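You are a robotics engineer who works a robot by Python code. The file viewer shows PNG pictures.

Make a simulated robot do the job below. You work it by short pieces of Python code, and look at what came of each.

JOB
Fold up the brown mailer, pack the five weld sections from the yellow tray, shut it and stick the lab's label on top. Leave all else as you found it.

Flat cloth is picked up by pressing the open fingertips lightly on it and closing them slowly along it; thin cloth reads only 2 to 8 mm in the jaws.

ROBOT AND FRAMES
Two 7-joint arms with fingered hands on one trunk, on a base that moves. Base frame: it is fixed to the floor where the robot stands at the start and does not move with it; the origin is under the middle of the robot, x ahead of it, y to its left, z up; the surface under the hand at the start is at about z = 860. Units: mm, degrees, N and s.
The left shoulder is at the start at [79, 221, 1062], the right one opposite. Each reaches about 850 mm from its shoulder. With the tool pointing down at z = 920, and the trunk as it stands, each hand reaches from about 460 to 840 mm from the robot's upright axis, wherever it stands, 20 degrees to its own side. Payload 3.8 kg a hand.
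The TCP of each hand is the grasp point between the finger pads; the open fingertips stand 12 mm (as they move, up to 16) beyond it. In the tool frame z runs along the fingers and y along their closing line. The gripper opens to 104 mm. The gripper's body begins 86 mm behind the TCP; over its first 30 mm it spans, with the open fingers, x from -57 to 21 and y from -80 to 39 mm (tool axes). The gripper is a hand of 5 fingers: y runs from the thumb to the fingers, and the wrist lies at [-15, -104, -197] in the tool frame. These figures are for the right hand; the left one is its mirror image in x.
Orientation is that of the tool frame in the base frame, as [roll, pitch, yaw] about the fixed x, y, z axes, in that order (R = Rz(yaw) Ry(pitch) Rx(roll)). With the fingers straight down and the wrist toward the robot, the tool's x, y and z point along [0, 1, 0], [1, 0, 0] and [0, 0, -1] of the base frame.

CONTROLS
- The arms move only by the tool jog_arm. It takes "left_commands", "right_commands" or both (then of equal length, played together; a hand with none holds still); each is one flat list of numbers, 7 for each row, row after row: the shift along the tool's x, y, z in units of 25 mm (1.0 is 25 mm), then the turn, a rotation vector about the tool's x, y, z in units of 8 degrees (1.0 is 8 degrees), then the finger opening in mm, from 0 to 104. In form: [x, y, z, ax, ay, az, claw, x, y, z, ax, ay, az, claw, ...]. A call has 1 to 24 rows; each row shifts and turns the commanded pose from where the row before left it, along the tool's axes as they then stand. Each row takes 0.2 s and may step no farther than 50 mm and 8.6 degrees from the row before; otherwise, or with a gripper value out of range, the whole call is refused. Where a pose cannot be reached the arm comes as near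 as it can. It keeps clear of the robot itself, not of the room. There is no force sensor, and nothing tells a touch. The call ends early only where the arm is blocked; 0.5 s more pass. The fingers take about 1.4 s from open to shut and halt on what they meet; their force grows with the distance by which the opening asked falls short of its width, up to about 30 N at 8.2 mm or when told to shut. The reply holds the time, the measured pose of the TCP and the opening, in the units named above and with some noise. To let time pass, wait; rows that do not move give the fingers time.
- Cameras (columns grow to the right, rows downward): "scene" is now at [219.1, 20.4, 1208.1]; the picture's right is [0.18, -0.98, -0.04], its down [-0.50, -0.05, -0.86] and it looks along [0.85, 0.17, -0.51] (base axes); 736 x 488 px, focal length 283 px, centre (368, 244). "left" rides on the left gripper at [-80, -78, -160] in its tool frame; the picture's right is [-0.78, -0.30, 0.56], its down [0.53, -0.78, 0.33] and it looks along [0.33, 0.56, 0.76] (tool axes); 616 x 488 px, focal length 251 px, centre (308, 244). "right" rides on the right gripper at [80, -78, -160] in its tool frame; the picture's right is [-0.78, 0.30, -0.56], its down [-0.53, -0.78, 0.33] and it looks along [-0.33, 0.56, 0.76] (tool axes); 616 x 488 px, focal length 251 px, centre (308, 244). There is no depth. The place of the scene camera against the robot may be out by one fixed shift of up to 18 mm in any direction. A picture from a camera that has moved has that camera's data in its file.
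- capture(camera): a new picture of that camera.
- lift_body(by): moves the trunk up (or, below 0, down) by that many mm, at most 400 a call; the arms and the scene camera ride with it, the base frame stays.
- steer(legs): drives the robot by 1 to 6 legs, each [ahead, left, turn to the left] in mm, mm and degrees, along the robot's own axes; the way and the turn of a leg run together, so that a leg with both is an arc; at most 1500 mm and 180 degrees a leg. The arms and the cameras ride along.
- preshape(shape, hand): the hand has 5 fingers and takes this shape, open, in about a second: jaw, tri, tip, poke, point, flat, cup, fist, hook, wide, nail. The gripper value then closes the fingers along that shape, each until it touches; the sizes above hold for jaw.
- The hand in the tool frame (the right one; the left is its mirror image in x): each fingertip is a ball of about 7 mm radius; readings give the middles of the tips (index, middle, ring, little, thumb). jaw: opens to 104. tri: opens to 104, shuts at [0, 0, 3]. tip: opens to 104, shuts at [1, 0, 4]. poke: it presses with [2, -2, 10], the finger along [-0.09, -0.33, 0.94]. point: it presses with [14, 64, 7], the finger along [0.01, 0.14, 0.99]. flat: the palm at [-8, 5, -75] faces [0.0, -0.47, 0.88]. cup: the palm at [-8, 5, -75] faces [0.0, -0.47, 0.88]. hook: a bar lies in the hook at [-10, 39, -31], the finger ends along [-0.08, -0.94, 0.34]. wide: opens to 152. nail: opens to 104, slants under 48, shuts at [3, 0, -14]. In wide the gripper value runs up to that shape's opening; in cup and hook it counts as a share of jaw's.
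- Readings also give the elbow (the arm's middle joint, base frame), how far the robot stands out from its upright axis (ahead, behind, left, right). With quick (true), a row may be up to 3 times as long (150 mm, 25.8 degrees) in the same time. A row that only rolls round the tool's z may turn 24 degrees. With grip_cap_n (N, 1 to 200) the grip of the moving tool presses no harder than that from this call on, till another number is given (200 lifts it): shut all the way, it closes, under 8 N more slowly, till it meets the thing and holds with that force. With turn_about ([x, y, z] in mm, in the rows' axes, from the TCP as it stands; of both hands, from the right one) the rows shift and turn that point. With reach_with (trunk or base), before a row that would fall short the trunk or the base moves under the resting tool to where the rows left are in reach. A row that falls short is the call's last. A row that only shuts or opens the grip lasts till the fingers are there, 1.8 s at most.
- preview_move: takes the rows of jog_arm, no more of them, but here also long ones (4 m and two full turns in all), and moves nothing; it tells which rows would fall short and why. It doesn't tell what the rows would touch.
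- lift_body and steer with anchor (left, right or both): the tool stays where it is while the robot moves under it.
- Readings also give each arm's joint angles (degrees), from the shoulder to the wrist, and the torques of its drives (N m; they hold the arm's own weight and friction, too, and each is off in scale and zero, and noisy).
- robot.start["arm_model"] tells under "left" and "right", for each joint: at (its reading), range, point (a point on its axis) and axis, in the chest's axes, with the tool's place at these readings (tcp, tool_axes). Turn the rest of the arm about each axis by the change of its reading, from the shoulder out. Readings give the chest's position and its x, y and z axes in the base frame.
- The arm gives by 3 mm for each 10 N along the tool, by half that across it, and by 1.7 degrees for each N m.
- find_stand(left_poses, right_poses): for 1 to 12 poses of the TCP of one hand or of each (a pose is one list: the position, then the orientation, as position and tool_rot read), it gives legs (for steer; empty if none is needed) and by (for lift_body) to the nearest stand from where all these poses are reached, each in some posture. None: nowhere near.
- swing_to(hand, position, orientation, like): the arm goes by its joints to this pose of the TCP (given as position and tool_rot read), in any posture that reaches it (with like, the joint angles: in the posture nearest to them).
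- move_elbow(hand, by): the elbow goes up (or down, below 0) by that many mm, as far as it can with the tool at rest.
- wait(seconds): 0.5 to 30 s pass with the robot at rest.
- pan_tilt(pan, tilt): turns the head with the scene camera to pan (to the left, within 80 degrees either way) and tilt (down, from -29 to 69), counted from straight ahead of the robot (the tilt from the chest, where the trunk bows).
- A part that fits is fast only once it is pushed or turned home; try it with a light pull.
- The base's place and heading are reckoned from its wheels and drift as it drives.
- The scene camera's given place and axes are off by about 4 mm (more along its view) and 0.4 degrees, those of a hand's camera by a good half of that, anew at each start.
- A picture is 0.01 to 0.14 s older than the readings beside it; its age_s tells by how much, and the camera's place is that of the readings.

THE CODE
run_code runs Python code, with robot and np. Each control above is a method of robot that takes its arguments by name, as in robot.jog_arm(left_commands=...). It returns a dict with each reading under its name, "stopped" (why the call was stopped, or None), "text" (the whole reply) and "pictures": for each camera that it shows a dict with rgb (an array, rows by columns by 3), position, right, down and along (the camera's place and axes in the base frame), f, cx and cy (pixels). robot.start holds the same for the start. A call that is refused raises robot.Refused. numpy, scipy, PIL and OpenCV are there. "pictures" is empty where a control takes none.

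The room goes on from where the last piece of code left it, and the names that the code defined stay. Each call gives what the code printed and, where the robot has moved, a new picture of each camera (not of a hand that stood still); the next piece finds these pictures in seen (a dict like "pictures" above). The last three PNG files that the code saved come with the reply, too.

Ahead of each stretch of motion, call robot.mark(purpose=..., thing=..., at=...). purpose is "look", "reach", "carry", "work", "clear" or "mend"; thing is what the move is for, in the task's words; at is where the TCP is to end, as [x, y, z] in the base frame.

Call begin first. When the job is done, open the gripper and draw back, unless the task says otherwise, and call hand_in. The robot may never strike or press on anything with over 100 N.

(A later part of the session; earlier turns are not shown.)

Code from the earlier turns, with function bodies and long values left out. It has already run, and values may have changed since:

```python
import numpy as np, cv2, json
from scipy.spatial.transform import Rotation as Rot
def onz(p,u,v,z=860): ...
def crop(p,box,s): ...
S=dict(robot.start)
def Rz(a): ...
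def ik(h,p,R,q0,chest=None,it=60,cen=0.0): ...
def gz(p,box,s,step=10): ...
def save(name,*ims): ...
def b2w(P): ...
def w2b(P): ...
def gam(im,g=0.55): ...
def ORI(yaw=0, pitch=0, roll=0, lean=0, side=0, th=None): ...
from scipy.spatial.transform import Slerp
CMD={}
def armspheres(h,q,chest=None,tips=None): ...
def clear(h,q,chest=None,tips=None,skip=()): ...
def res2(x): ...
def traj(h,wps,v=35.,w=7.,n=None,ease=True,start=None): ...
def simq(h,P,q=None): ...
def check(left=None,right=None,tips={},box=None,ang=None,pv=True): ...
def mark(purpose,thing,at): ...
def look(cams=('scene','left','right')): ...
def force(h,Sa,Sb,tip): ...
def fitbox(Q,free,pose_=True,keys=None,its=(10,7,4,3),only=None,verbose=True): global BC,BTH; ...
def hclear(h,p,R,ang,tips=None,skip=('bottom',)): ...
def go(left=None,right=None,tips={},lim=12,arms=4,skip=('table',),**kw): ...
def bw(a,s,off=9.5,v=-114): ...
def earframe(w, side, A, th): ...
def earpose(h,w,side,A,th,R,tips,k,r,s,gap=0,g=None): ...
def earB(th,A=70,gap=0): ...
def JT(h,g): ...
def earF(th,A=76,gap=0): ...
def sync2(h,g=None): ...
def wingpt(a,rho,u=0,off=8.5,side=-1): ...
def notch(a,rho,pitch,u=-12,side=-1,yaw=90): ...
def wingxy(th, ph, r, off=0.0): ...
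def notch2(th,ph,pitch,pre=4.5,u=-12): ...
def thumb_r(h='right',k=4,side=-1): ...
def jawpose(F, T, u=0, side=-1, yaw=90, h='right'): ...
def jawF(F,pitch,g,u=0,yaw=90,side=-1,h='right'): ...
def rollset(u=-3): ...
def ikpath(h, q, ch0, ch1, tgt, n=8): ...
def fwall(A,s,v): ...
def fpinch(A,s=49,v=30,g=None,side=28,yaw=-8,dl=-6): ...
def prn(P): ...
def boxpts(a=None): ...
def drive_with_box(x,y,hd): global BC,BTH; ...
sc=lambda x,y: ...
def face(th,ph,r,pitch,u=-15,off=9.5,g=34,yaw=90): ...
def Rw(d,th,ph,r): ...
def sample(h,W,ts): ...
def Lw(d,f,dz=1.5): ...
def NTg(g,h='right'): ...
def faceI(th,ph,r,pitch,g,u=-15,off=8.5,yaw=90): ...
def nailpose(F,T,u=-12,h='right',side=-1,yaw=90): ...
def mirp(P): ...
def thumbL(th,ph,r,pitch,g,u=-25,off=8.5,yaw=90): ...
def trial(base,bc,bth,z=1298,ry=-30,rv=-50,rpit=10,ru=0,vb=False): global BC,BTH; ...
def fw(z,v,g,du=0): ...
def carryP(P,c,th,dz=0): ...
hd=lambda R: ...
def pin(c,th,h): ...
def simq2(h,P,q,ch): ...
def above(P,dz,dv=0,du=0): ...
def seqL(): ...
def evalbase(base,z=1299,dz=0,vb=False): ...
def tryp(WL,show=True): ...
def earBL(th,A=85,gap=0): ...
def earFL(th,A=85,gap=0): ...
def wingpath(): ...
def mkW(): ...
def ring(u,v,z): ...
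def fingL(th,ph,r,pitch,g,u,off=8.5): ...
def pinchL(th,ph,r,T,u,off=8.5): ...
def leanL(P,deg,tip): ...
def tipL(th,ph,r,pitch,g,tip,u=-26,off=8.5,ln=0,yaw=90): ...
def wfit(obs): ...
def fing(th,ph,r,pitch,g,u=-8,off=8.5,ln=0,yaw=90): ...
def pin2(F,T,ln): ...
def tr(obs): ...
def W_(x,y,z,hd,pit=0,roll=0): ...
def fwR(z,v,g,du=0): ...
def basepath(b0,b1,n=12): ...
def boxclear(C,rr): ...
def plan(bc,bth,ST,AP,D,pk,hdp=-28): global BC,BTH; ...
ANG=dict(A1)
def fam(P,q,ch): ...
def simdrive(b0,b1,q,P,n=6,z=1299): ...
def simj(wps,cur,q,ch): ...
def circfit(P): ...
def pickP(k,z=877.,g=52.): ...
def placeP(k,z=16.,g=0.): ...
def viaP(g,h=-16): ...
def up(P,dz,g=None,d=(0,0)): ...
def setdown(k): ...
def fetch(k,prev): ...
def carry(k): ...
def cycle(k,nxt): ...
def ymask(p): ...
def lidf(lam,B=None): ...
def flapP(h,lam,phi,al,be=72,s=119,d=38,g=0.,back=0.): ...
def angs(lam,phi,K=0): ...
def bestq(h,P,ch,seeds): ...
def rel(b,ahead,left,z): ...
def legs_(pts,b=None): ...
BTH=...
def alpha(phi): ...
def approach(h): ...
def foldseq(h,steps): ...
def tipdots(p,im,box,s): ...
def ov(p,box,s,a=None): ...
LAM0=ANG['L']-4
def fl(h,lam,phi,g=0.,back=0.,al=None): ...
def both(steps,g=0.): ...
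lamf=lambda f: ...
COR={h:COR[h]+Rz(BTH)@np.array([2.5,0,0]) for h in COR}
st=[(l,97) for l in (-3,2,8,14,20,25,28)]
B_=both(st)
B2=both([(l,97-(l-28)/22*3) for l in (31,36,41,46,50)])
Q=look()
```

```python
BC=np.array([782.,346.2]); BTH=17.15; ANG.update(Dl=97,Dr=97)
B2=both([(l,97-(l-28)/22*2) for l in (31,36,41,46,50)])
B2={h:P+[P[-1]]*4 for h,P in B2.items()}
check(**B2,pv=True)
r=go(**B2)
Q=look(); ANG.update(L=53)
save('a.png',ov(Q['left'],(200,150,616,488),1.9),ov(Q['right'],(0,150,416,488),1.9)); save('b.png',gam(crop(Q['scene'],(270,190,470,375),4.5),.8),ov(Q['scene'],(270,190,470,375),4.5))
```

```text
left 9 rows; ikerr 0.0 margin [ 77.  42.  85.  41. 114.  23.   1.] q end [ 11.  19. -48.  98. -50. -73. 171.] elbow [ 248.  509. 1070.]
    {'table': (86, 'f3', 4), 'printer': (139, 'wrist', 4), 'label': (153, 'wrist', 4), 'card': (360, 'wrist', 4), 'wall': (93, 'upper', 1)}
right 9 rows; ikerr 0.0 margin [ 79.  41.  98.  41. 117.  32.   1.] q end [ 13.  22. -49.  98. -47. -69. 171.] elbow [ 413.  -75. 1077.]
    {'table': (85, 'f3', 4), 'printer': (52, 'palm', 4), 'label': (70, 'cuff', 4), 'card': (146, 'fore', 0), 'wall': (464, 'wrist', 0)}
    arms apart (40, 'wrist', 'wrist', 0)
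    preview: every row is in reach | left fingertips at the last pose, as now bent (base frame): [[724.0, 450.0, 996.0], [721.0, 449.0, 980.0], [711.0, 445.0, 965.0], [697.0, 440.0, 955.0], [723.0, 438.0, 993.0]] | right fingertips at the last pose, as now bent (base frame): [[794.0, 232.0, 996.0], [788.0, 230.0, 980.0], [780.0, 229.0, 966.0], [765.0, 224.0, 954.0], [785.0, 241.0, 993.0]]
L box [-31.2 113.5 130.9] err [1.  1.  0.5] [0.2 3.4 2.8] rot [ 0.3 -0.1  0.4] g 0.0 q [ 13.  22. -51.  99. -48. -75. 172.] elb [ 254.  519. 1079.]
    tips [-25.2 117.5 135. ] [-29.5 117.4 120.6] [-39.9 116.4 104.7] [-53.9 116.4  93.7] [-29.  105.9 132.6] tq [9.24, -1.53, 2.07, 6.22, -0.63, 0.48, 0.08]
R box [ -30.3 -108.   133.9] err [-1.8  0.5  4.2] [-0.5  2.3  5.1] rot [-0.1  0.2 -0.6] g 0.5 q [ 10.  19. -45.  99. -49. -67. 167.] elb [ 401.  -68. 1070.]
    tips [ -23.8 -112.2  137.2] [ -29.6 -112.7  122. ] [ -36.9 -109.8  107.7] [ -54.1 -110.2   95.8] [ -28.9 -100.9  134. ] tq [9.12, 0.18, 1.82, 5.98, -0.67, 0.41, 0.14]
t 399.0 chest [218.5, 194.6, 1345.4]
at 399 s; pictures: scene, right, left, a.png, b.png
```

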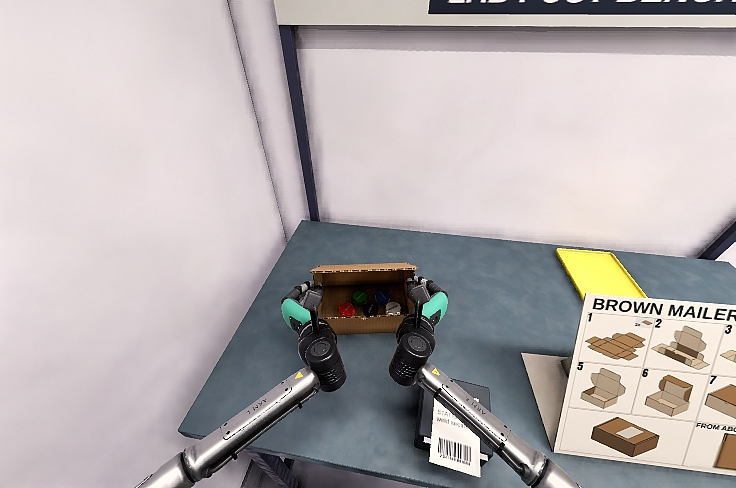

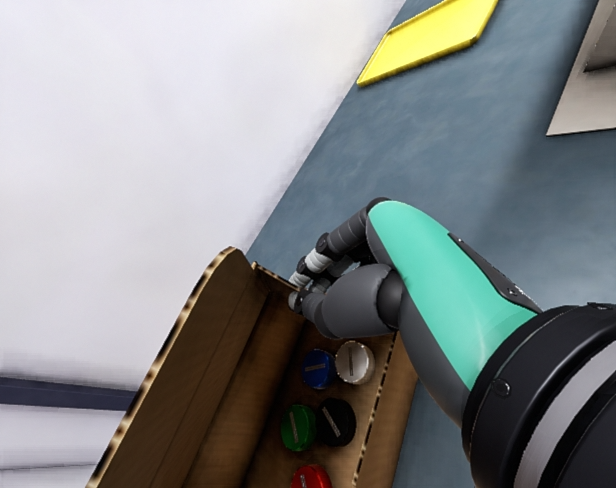

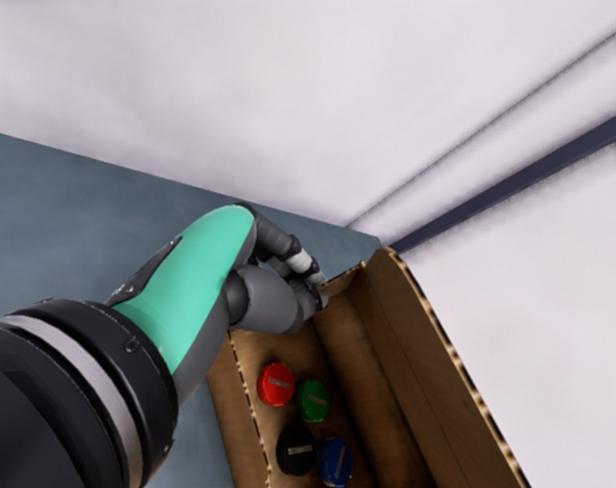

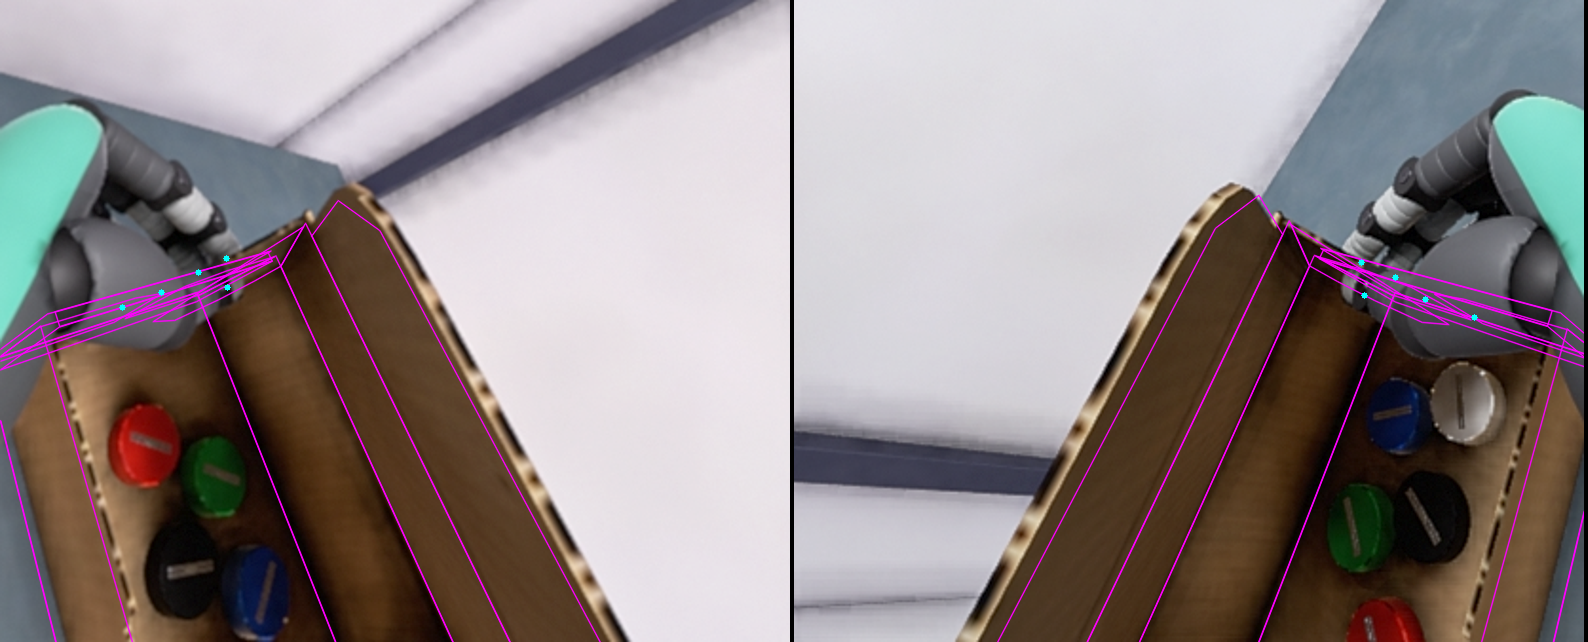

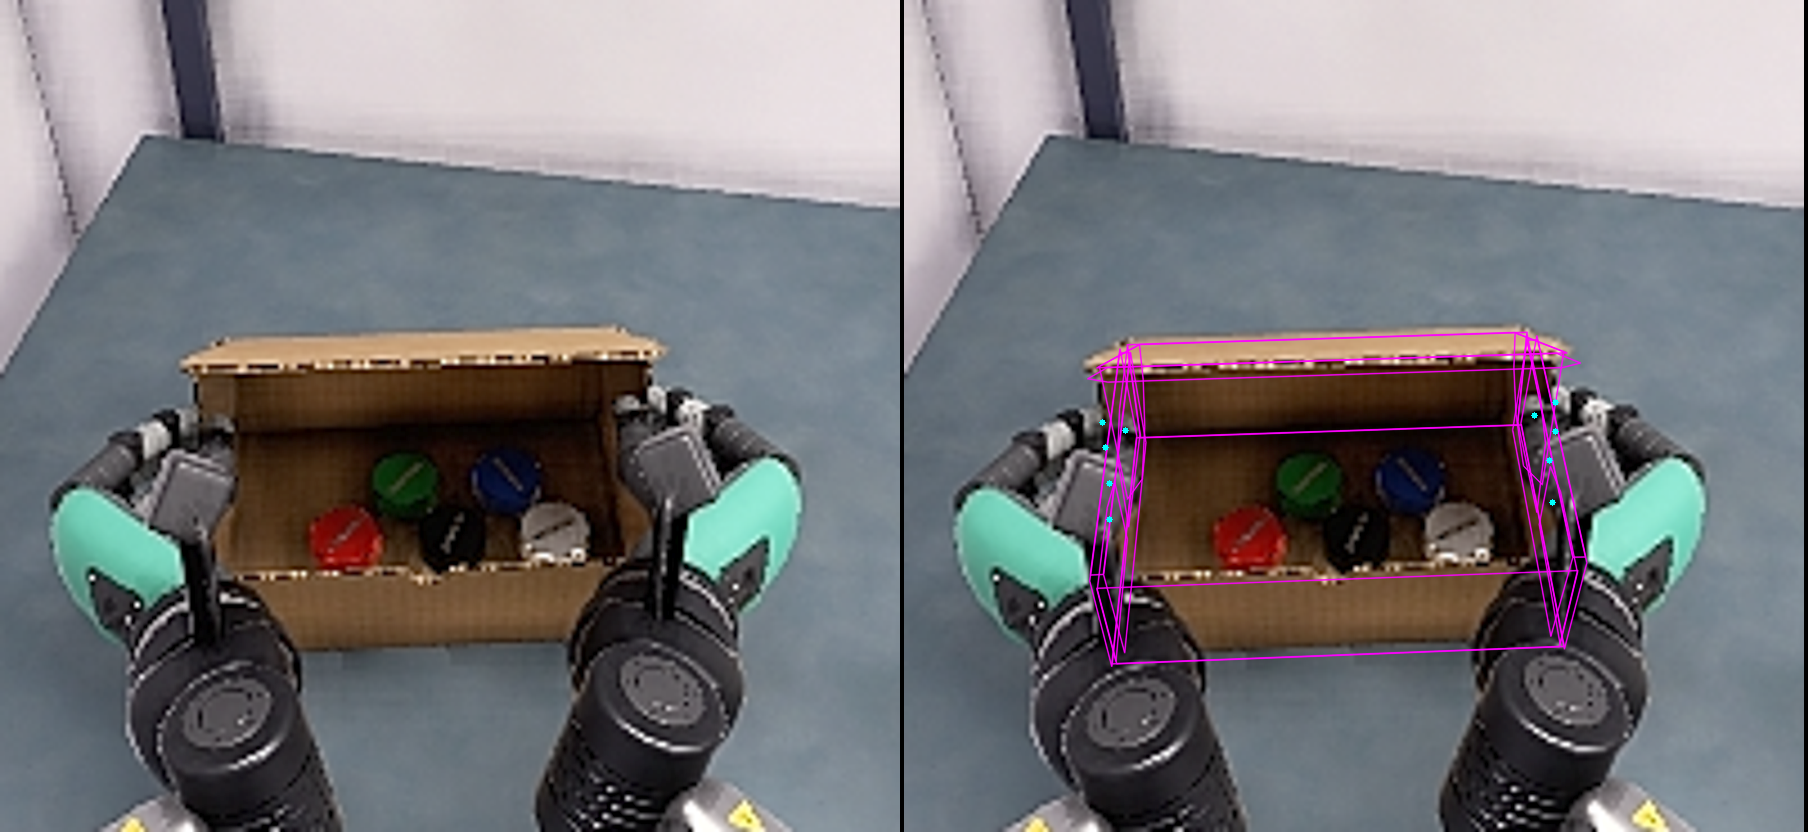

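```python
QF1=Q
BC=b2w((5,2,0))[:2]; ANG.update(L=51,Dl=95,Dr=95); fitbox(Q,['L'],its=(7,4,3))
save('a.png',gam(crop(Q['scene'],(300,255,345,325),12),.5),gam(crop(Q['scene'],(385,255,430,325),12),.5))
save('b.png',gam(crop(Q['left'],(280,230,470,488),3.5),.45),gam(crop(Q['right'],(146,230,336,488),3.5),.45))
save('c.png',ov(Q['scene'],(290,240,440,350),7))
```

```text
fit [783.8 351.6] 18.07 {'F': 86, 'B': 86, 'L': 52.1, 'eBr': 90, 'eFr': 90, 'Sr': 88, 'Ir': 180, 'eBl': 90, 'eFl': 90, 'Sl': 89, 'Il': 180, 'Dl': 95, 'Dr': 95} n {'scene': 59, 'left': 17, 'right': 8} med 0.98 {'L': 0}
at 399 s; pictures: a.png, b.png, c.png
```

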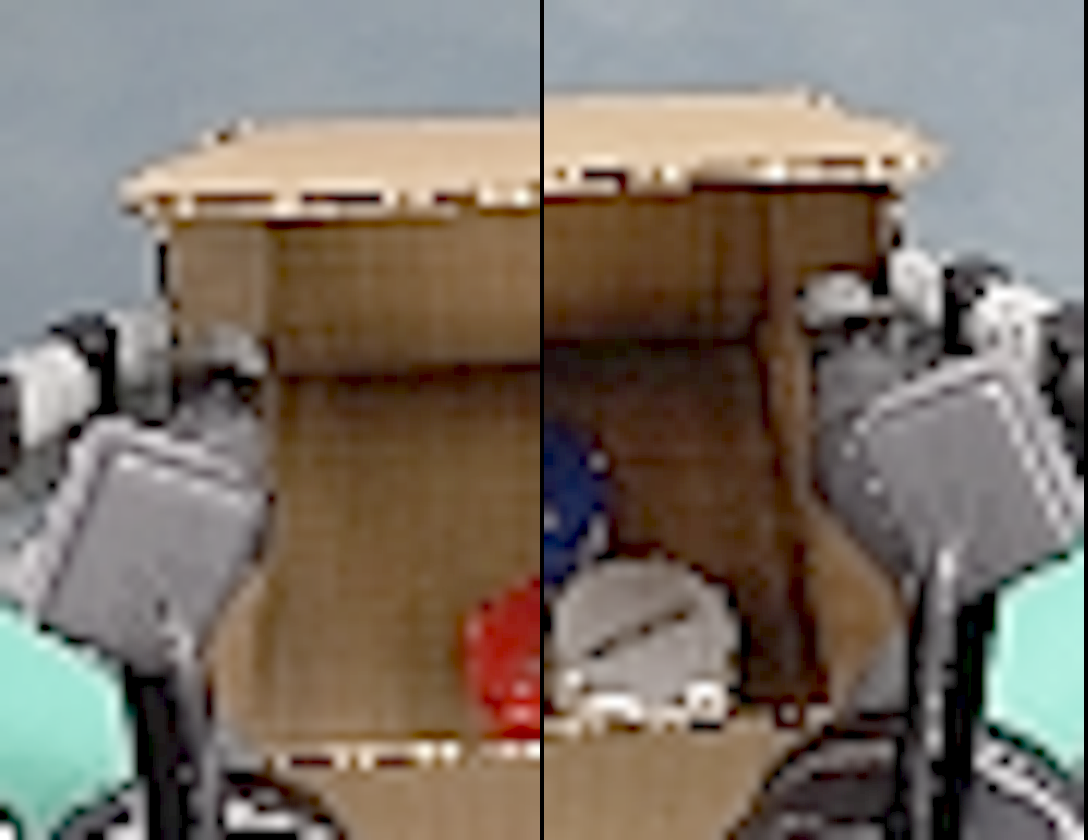

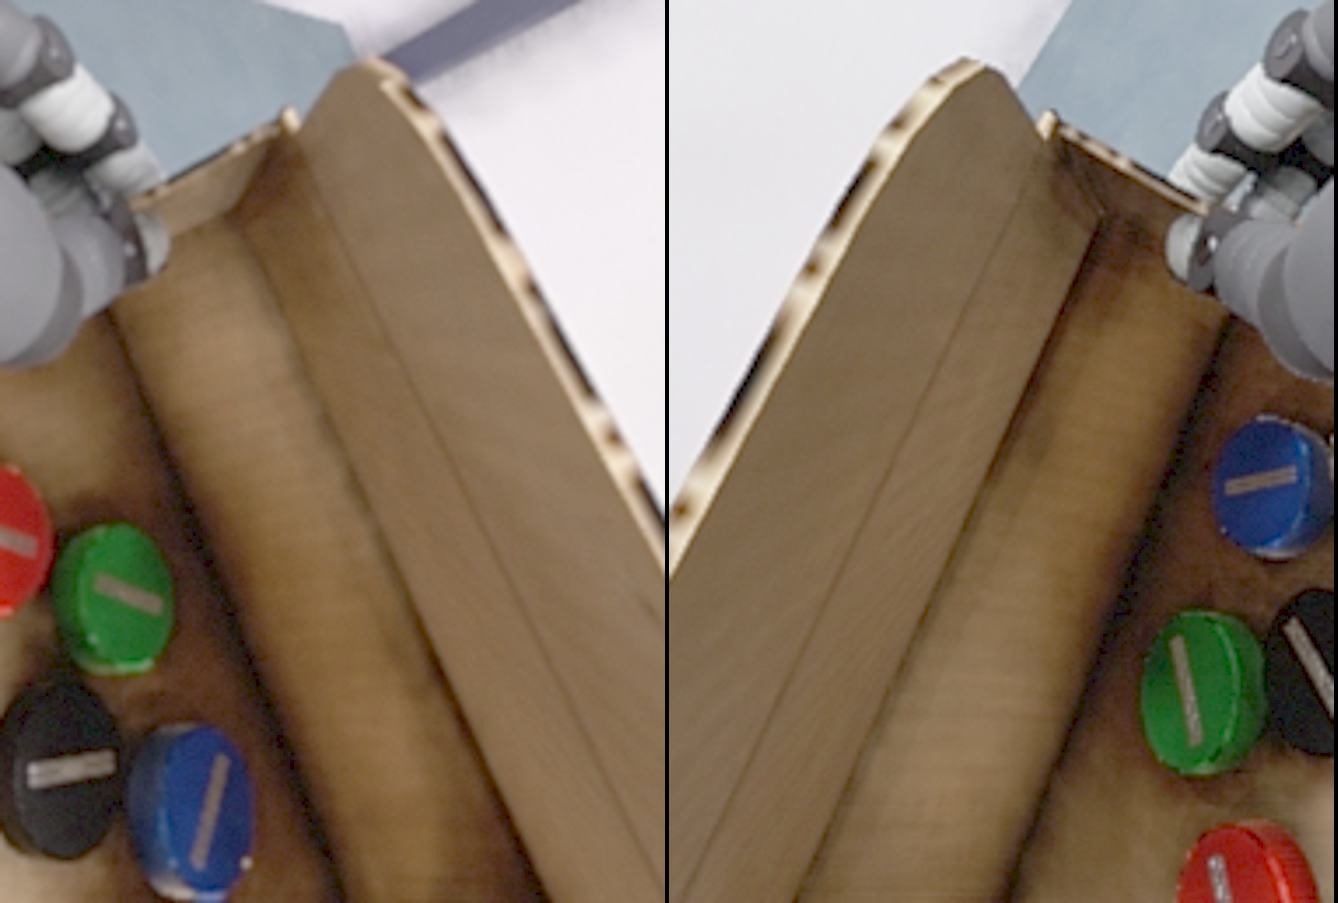

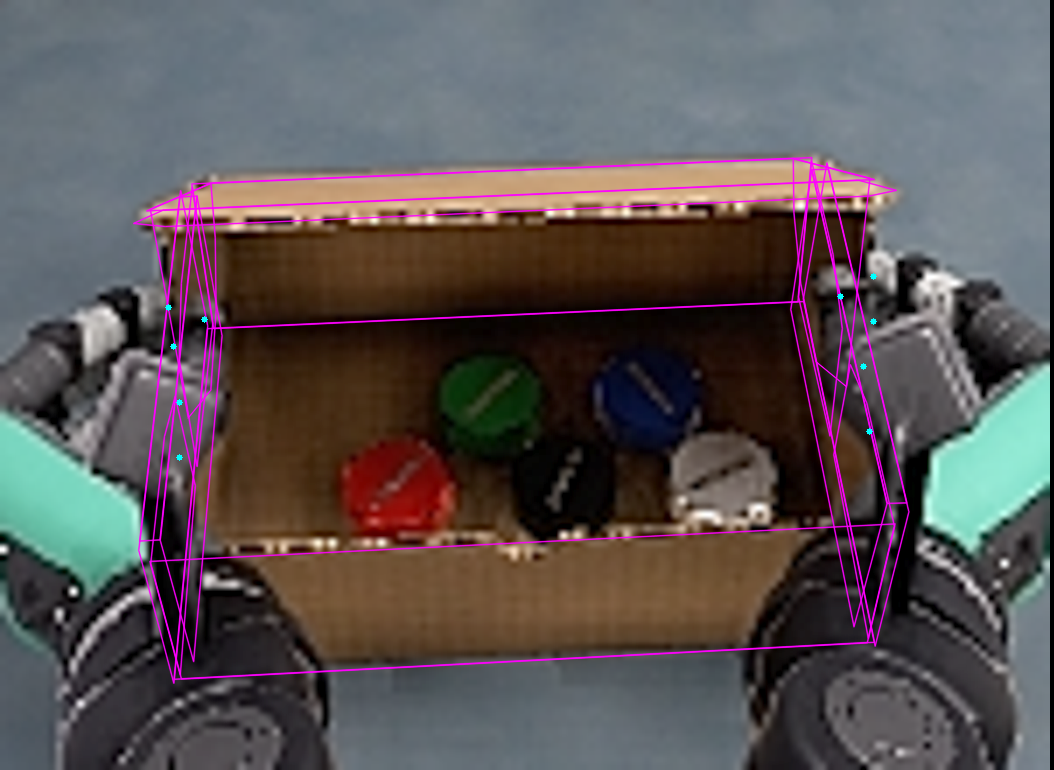

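```python
BC=np.array([786.,350.]); BTH=17.6; LAM1=47.5; ANG.update(L=LAM1+4,Dl=90,Dr=90,K=0)
def uz(a): a=np.radians(a); return np.array([-np.sin(a),0,np.cos(a)]),np.array([np.cos(a),0,np.sin(a)])
def tuckpt(lam,K,t,off=8.5):
    H=lidf(lam)[0]; es,no=uz(lam); ek,nk=uz(lam+K); return H+es*154.5+ek*t+nk*off
def lidpt(lam,s,off=8.5):
    H=lidf(lam)[0]; es,no=uz(lam); return H+es*s+no*off
def twoP(A,B,v=0.,h='right'):
    """thumb tip at A, index/middle tips at B (box u,z); returns pose and opening"""
    d=B-A; L=np.linalg.norm(d); g=L-15.; T=JT(h,g); f=(T[0]+T[1])/2; w=f-T[4]
    pit=np.degrees(np.arctan2(d[2],d[0])+np.arctan2(w[2],w[1])); R=ORI(0,pit)
    return (b2w(A+[0,v,0])-R@T[4],R,float(g))
def thumbP(A,pit,g,v=0.,h='right'):
    R=ORI(0,pit); return (b2w(A+[0,v,0])-R@JT(h,g)[4],R,float(g))
VT=-4.
def tk(lam,K,sf=92,foff=8.5,toff=8.5):
    A=tuckpt(lam,K,62-K*.11,toff)
    if K<65: 
        Pe=twoP(tuckpt(lam,65,62-65*.11),lidpt(lam,sf)); pe=np.degrees(np.arcsin((Rz(-BTH)@Pe[1])[0,2]))
        return thumbP(A,np.interp(K,[0,65],[2,pe]),Pe[2],VT)
    return twoP(A,lidpt(lam,sf,foff),VT)
q=np.array(S['right_joint angles']); AL=armspheres('left',np.array(S['left_joint angles']))
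c=CMD['right']; z0=c[1]
W0=[(c[0]+(fl('right',50,95,back=30)[0]-fl('right',50,95)[0]),c[1],24.)]
X0=w2b(W0[0][0]); print(X0)
first=tk(LAM1,0,toff=28)
slr=Slerp([0,1],Rot.from_matrix([c[1],first[1]]))
W0+=[(b2w(X0+[-18,-58,25]),slr(.2).as_matrix(),36.),(b2w((-60,-175,235)),slr(.55).as_matrix(),55.),(b2w((-35,-110,268)),slr(.85).as_matrix(),75.),first]
P0=[(c[0],c[1],12.),(c[0],c[1],24.)]; P0+=traj('right',W0,start=P0[-1],v=34)
check(right=P0,box=True,tips={'right':JT('right',50)})
q=simq('right',P0)[-1][0]
for lam,K in [(LAM1,0),(LAM1,20),(LAM1,42),(LAM1,65),(51,80),(54,100),(60,102),(68,102)]:
    P=tk(lam,K); q,e,a,pts=ik('right',P[0],P[1],q); T=JT('right',P[2]); B=armspheres('right',q,tips=T)
    D=np.linalg.norm(AL[0][:,None]-B[0][None],axis=2)-AL[1][:,None]-B[1][None]; i,j=np.unravel_index(D.argmin(),D.shape)
    print(lam,K,'g',round(P[2]),'pit',round(np.degrees(np.arcsin((Rz(-BTH)@P[1])[0,2]))),q.round(),round(e),'apart',round(D.min()),AL[2][i],B[2][j],'card',clear('right',q)['card'][0],{k:v for k,v in hclear('right',P[0],P[1],angs(lam,90,K),tips=T).items() if v[0]<12},'L vs K',hclear('left',*CMD['left'][:2],angs(LAM1,90,K)).get('K'))
```

```text
[ -63.5 -110.6  138.6]
right 21 rows; ikerr 0.0 margin [ 70.  41.  84.  19. 114.  30.   4.] q end [ 63.  18. -63.  89.  30. -84.  55.] elbow [ 582.   -5. 1227.]
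    {'table': (82, 'f3', 0), 'printer': (47, 'palm', 2), 'label': (64, 'palm', 2), 'card': (100, 'upper', 19), 'wall': (323, 'cam', 20)}
    arms apart (46, 'wrist', 'wrist', 2)
    box right {'Sr': (13, 'f3', 1), 'spr': (13, 'f3', 1)}
    preview: every row is in reach | right fingertips at the last pose, as now bent (base frame): [[789.0, 354.0, 1110.0], [795.0, 338.0, 1111.0], [799.0, 322.0, 1114.0], [801.0, 306.0, 1126.0], [779.0, 344.0, 1110.0]]
47.5 0 g 93 pit 2 [ 61.  19. -64.  93.  29. -84.  57.] 0 apart 108 cam cam card 101 {'K': (2, 'thumb')} L vs K None
47.5 20 g 93 pit -2 [ 60.  19. -64.  91.  31. -85.  57.] 0 apart 96 cam cam card 100 {'K': (2, 'thumb')} L vs K None
47.5 42 g 93 pit -7 [ 58.  18. -64.  88.  33. -85.  55.] 0 apart 85 cam cam card 100 {'K': (2, 'thumb')} L vs K (17, 'thumb')
47.5 65 g 93 pit -11 [ 58.  16. -64.  81.  36. -83.  52.] 0 apart 84 cam cam card 103 {'L': (2, 'f1'), 'K': (1, 'thumb')} L vs K (-3, 'thumb')
51 80 g 85 pit -1 [ 54.  20. -68.  89.  26. -78.  59.] 0 apart 44 cam cam card 100 {'L': (2, 'f1'), 'K': (2, 'thumb')} L vs K (-7, 'thumb')
54 100 g 71 pit 9 [ 51.  23. -71.  94.  13. -72.  67.] 0 apart 7 cam cam card 102 {'L': (2, 'f1'), 'K': (2, 'thumb')} L vs K (-9, 'thumb')
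60 102 g 70 pit 16 [ 48.  24. -74.  96.   2. -70.  73.] 0 apart -17 cam cam card 106 {'L': (2, 'f1'), 'K': (1, 'thumb')} L vs K (-9, 'thumb')
68 102 g 70 pit 24 [ 44.  25. -77.  97. -12. -67.  81.] 0 apart -21 cam cam card 112 {'F': (6, 'thumb'), 'L': (2, 'f1'), 'K': (2, 'thumb')} L vs K (-9, 'thumb')
at 399 s; pictures: scene
```

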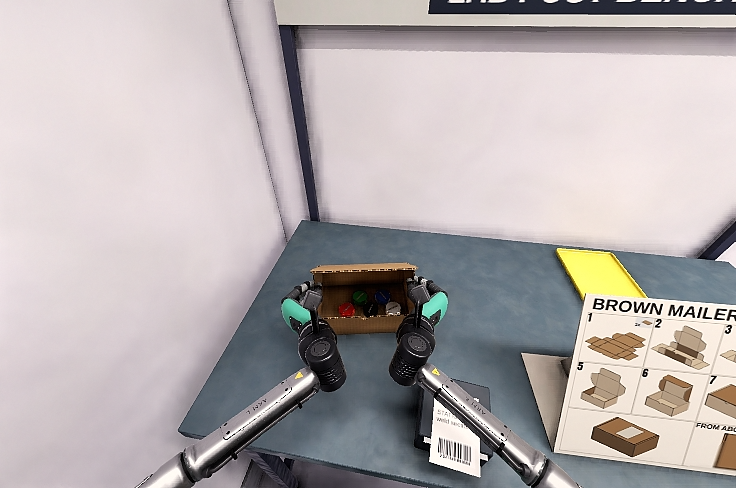

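```python
mark('reach','brown mailer tuck flap',first[0])
r=go(right=P0)
Q=look(); fitbox(Q,['L'],its=(7,4,3))
save('a.png',ov(Q['left'],(200,150,616,488),1.9),ov(Q['right'],(50,150,466,488),1.9)); save('b.png',gam(crop(Q['scene'],(280,200,460,365),4.8),.7),ov(Q['scene'],(280,200,460,365),4.8))
```

```text
L box [-34.8 110.2 130.3] err [1.5 1.  0.4] [0.6 1.1 1.5] rot [0.5 0.1 0.3] g 0.0 q [ 13.  22. -51.  99. -48. -75. 172.] elb [ 258.  518. 1075.]
    tips [-28.8 114.1 134.3] [-33.1 114.1 119.9] [-43.3 115.  103.8] [-57.7 113.4  93.2] [-32.7 102.6 131.9] tq [8.74, -1.12, 2.35, 5.51, -0.63, 0.39, 0.12]
R box [ -2.2  -2.9 252.9] err [-0.6  1.1  2.6] [-1.3  1.1  2.8] rot [-0.1 -0.1 -0.1] g 93.8 q [ 61.  16. -59.  90.  27. -86.  53.] elb [ 578.    1. 1215.]
    tips [ 52.2   2.7 250.9] [ 50.9 -14.3 250.7] [ 52.  -31.2 254.6] [ 49.5 -46.  272.1] [-56.4  -2.3 248.2] tq [15.81, 0.55, 6.59, 3.71, -0.73, 0.45, 0.16]
t 404.7 chest [219.7, 192.1, 1343.8]
fit [782.4 347.9] 15.83 {'F': 86, 'B': 86, 'L': 51.9, 'eBr': 90, 'eFr': 90, 'Sr': 88, 'Ir': 180, 'eBl': 90, 'eFl': 90, 'Sl': 89, 'Il': 180, 'Dl': 90, 'Dr': 90, 'K': 0} n {'scene': 108, 'left': 12, 'right': 47} med 0.6 {'L': 0}
at 405 s; pictures: scene, right, a.png, b.png
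```

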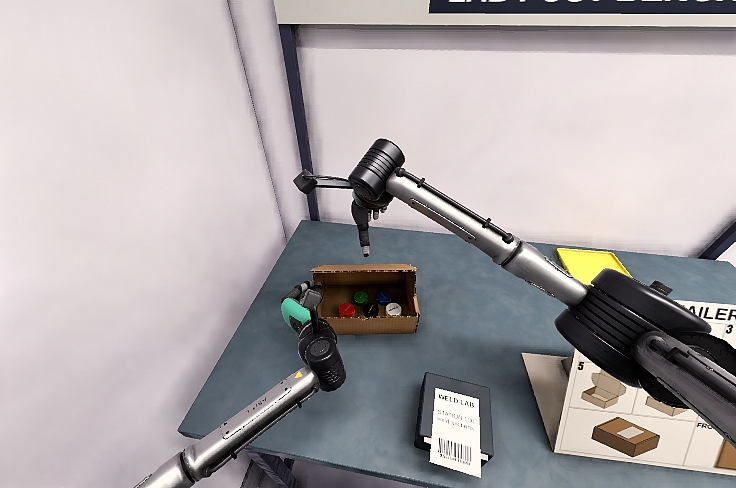

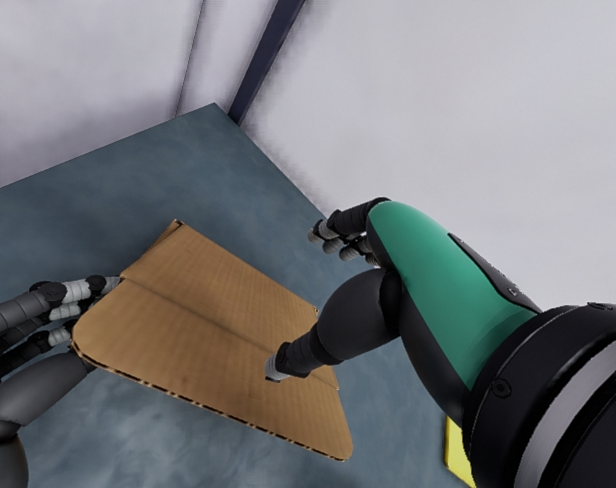

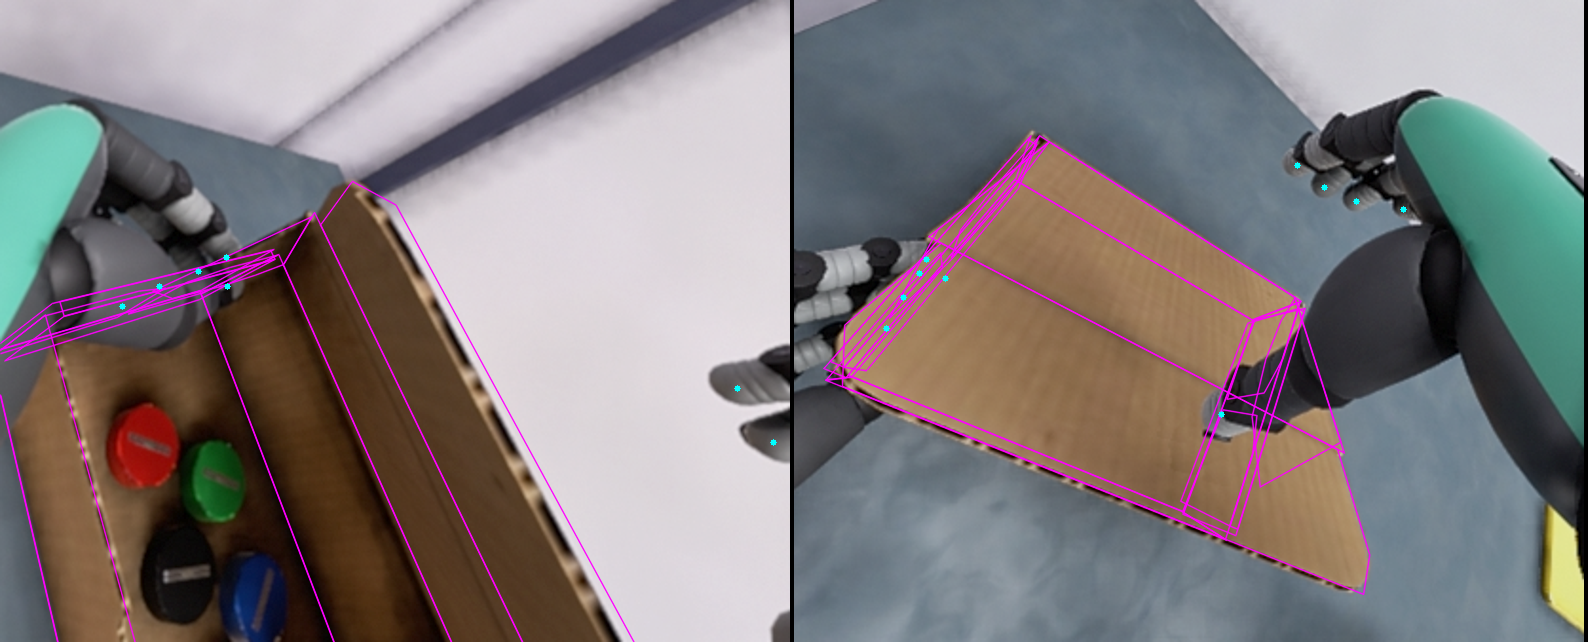

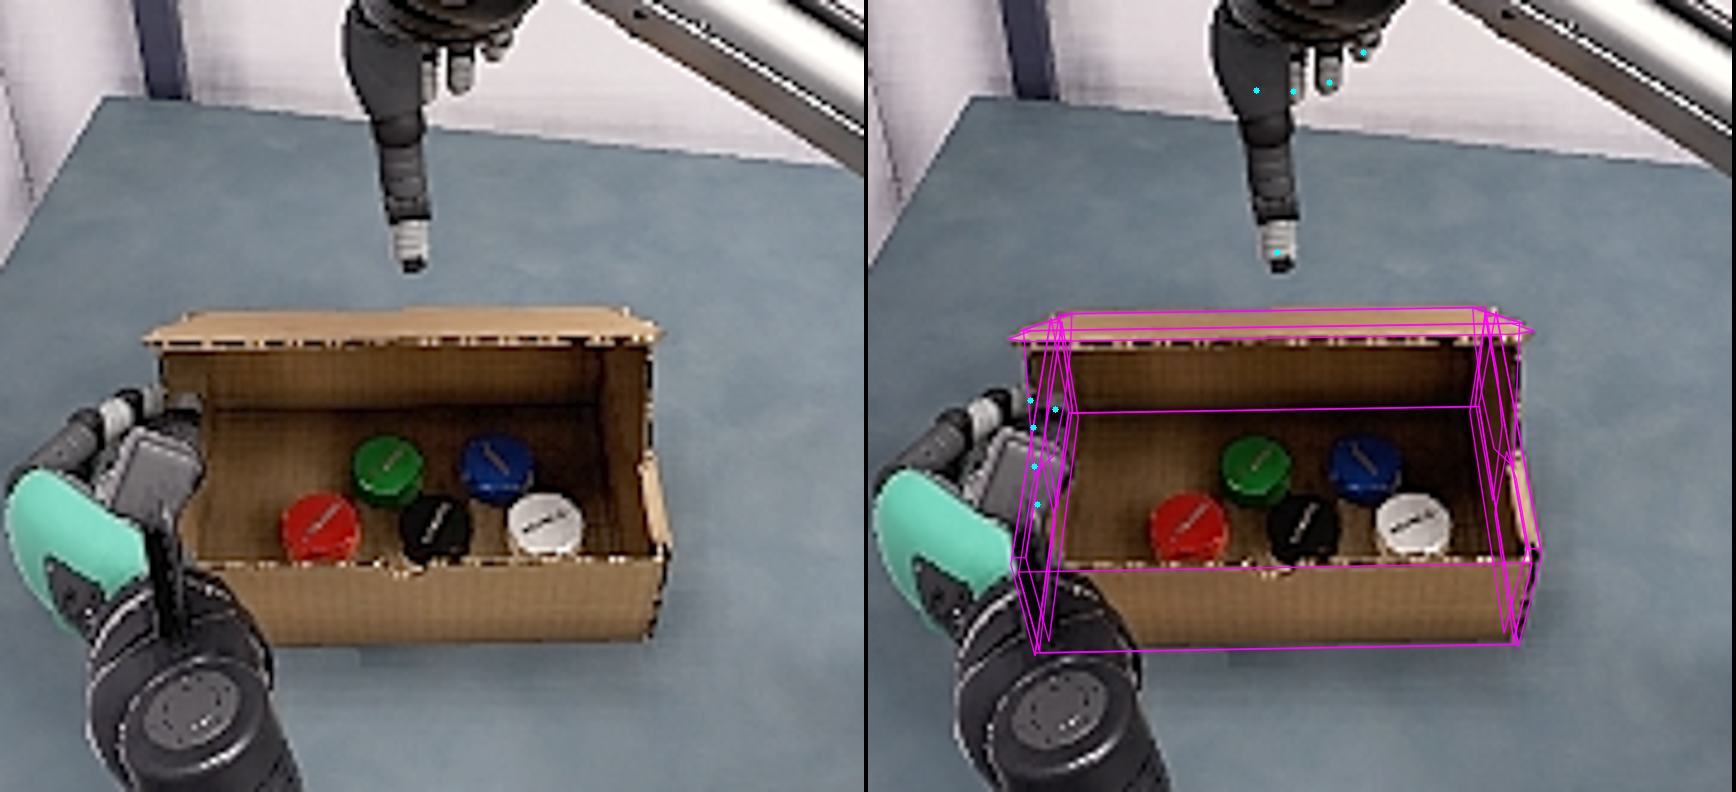

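```python
LAM1=48.; CR=np.array([0.5,-1,-2.5])
def tkc(*a,**k): P=tk(*a,**k); return (P[0]+CR,P[1],P[2])
P=[tkc(LAM1,0,toff=18),tkc(LAM1,0,toff=10)]+[tkc(LAM1,K) for K in (5,12,20,28,36,42)]
mark('work','brown mailer tuck flap',tkc(54,100)[0])
S2=dict(S)
r=go(right=P)
Q=look(); ANG['K']=40; fitbox(Q,['L','K'],its=(9,6,4,3))
save('a.png',ov(Q['left'],(200,150,616,488),1.9),ov(Q['right'],(50,150,466,488),1.9)); save('b.png',gam(crop(Q['scene'],(280,200,460,365),4.8),.7),ov(Q['scene'],(280,200,460,365),4.8))
print(force('right',S,S2,JT('right',93)[4])[0].round(1))
```

```text
L box [-34.3 109.3 129.9] err [1.2 0.5 0.9] [0.7 0.  0.3] rot [ 0.4 -0.2  0.1] g 0.0 q [ 13.  22. -51.  98. -48. -75. 173.] elb [ 255.  521. 1075.]
    tips [-28.7 113.1 133.2] [-31.7 114.5 118.9] [-40.9 113.9 103.3] [-57.  111.8  92.7] [-34.2 102.8 128.3] tq [12.36, -2.08, 4.32, 8.55, -1.92, 0.05, 0.22]
R box [-33.8  -3.5 189.8] err [-1.4  2.6  4.9] [-1.1  0.5  5. ] rot [ 0.4  0.6 -0.1] g 92.2 q [ 55.  16. -60.  89.  30. -88.  55.] elb [ 566.   -4. 1193.]
    tips [ 19.7   2.1 179.5] [ 18.3 -14.9 179.3] [ 20.  -31.8 182.8] [ 20.3 -46.8 200.4] [-90.7  -3.6 194.6] tq [13.03, 0.68, 4.41, 2.71, -0.53, 0.16, 0.03]
t 406.8 chest [219.7, 191.4, 1344.7]
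fit [782.8 343.7] 13.11 {'F': 86, 'B': 86, 'L': 52.6, 'eBr': 90, 'eFr': 90, 'Sr': 88, 'Ir': 180, 'eBl': 90, 'eFl': 90, 'Sl': 89, 'Il': 180, 'Dl': 90, 'Dr': 90, 'K': 40.9} n {'scene': 88, 'left': 17, 'right': 6} med 0.6 {'L': 0, 'K': 50}
[1.  0.3 5.9]
at 407 s; pictures: scene, right, a.png, b.png
```

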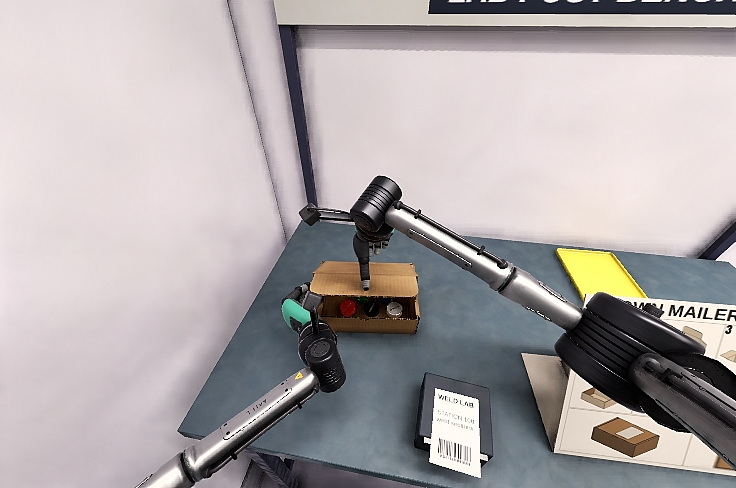

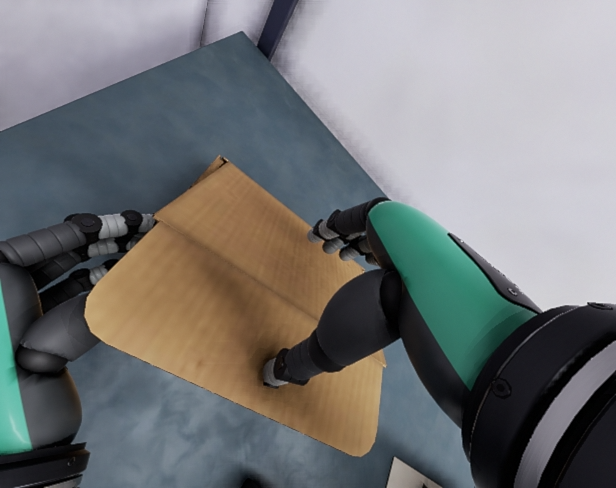

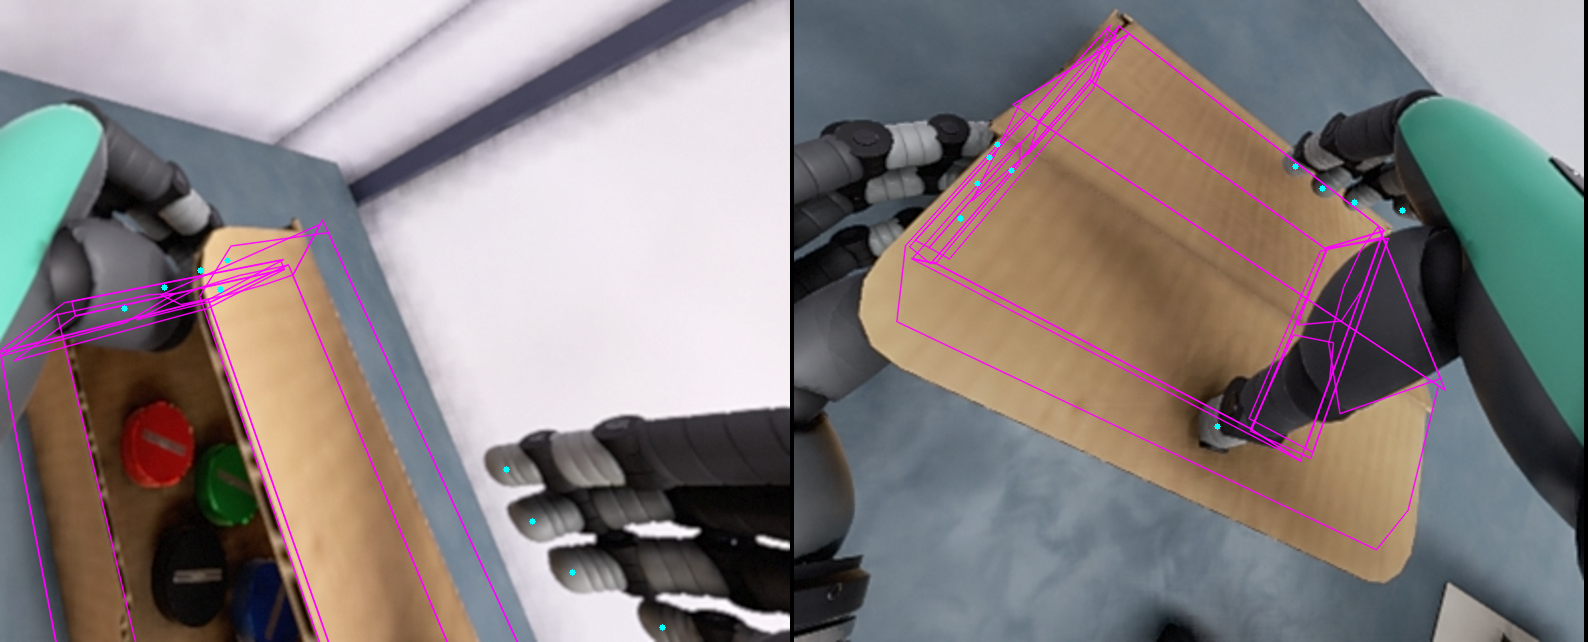

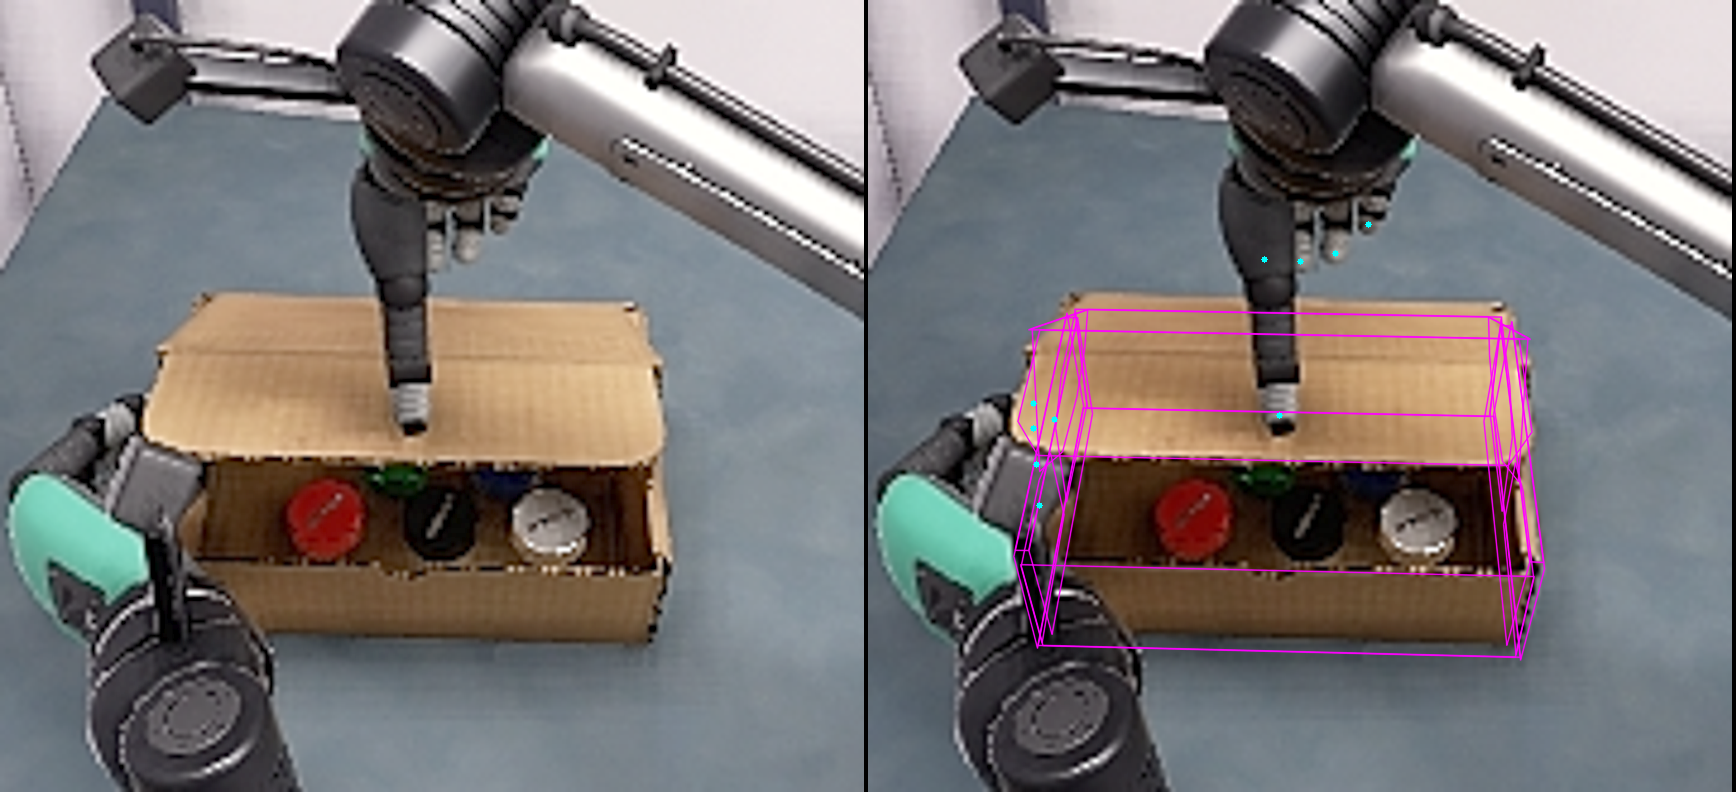

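```python
QF2=Q; BC=np.array([782.4,347.9]); BTH=15.0
for nm,ob in [('rear left',[('right',(219.5,157)),('scene',(323.1,261.7))]),('crease left',[('right',(154.7,215.8)),('scene',(313.3,272.7)),('left',(355,267))]),('rear right',[('right',(363,272)),('scene',(412,263.7))]),('crease right',[('right',(385,365)),('scene',(417.5,275.5))])]:
    X,res=tr([(Q[k],uv) for k,uv in ob]); print(nm,w2b(X).round(1),res)
print('front foot',[w2b(onz(Q['scene'],*uv,862)).round(1) for uv in [(340,332),(414,333.3)]],'top',[w2b(onz(Q['scene'],*uv,941)).round(1) for uv in [(330,317.7),(412,319.3)]])
print('left force',force('left',S,S2,np.zeros(3)))
save('a.png',gz(Q['scene'],(295,250,430,345),8,10)); save('b.png',gz(Q['right'],(60,140,410,470),3,20))
```

```text
rear left [ 89.6 114.7  87.4] [array([2.1, 1.2]), array([-1. ,  0.1])]
crease left [-35.8 110.6 175.7] [array([ 0.5, -0.3]), array([-0.7,  0.4]), array([1.4, 1.4])]
rear right [  76.4 -125.    89.8] [array([ 0.9, -0.4]), array([-0.2,  0.5])]
crease right [ -45.6 -113.9  177. ] [array([-0.,  0.]), array([0., 0.])]
front foot [array([-69.4,  61.1,   0.5]), array([ -74. , -121. ,    0.5])] top [array([-82.5,  77.3,  79.5]), array([ -87.8, -106.6,   79.5])]
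left force (array([ 2.1, -1.7, -7.1]), array([ 0.7, -0.9,  0.3,  0.6,  0.1, -0.1, -0.2]))
at 407 s; pictures: a.png, b.png
```

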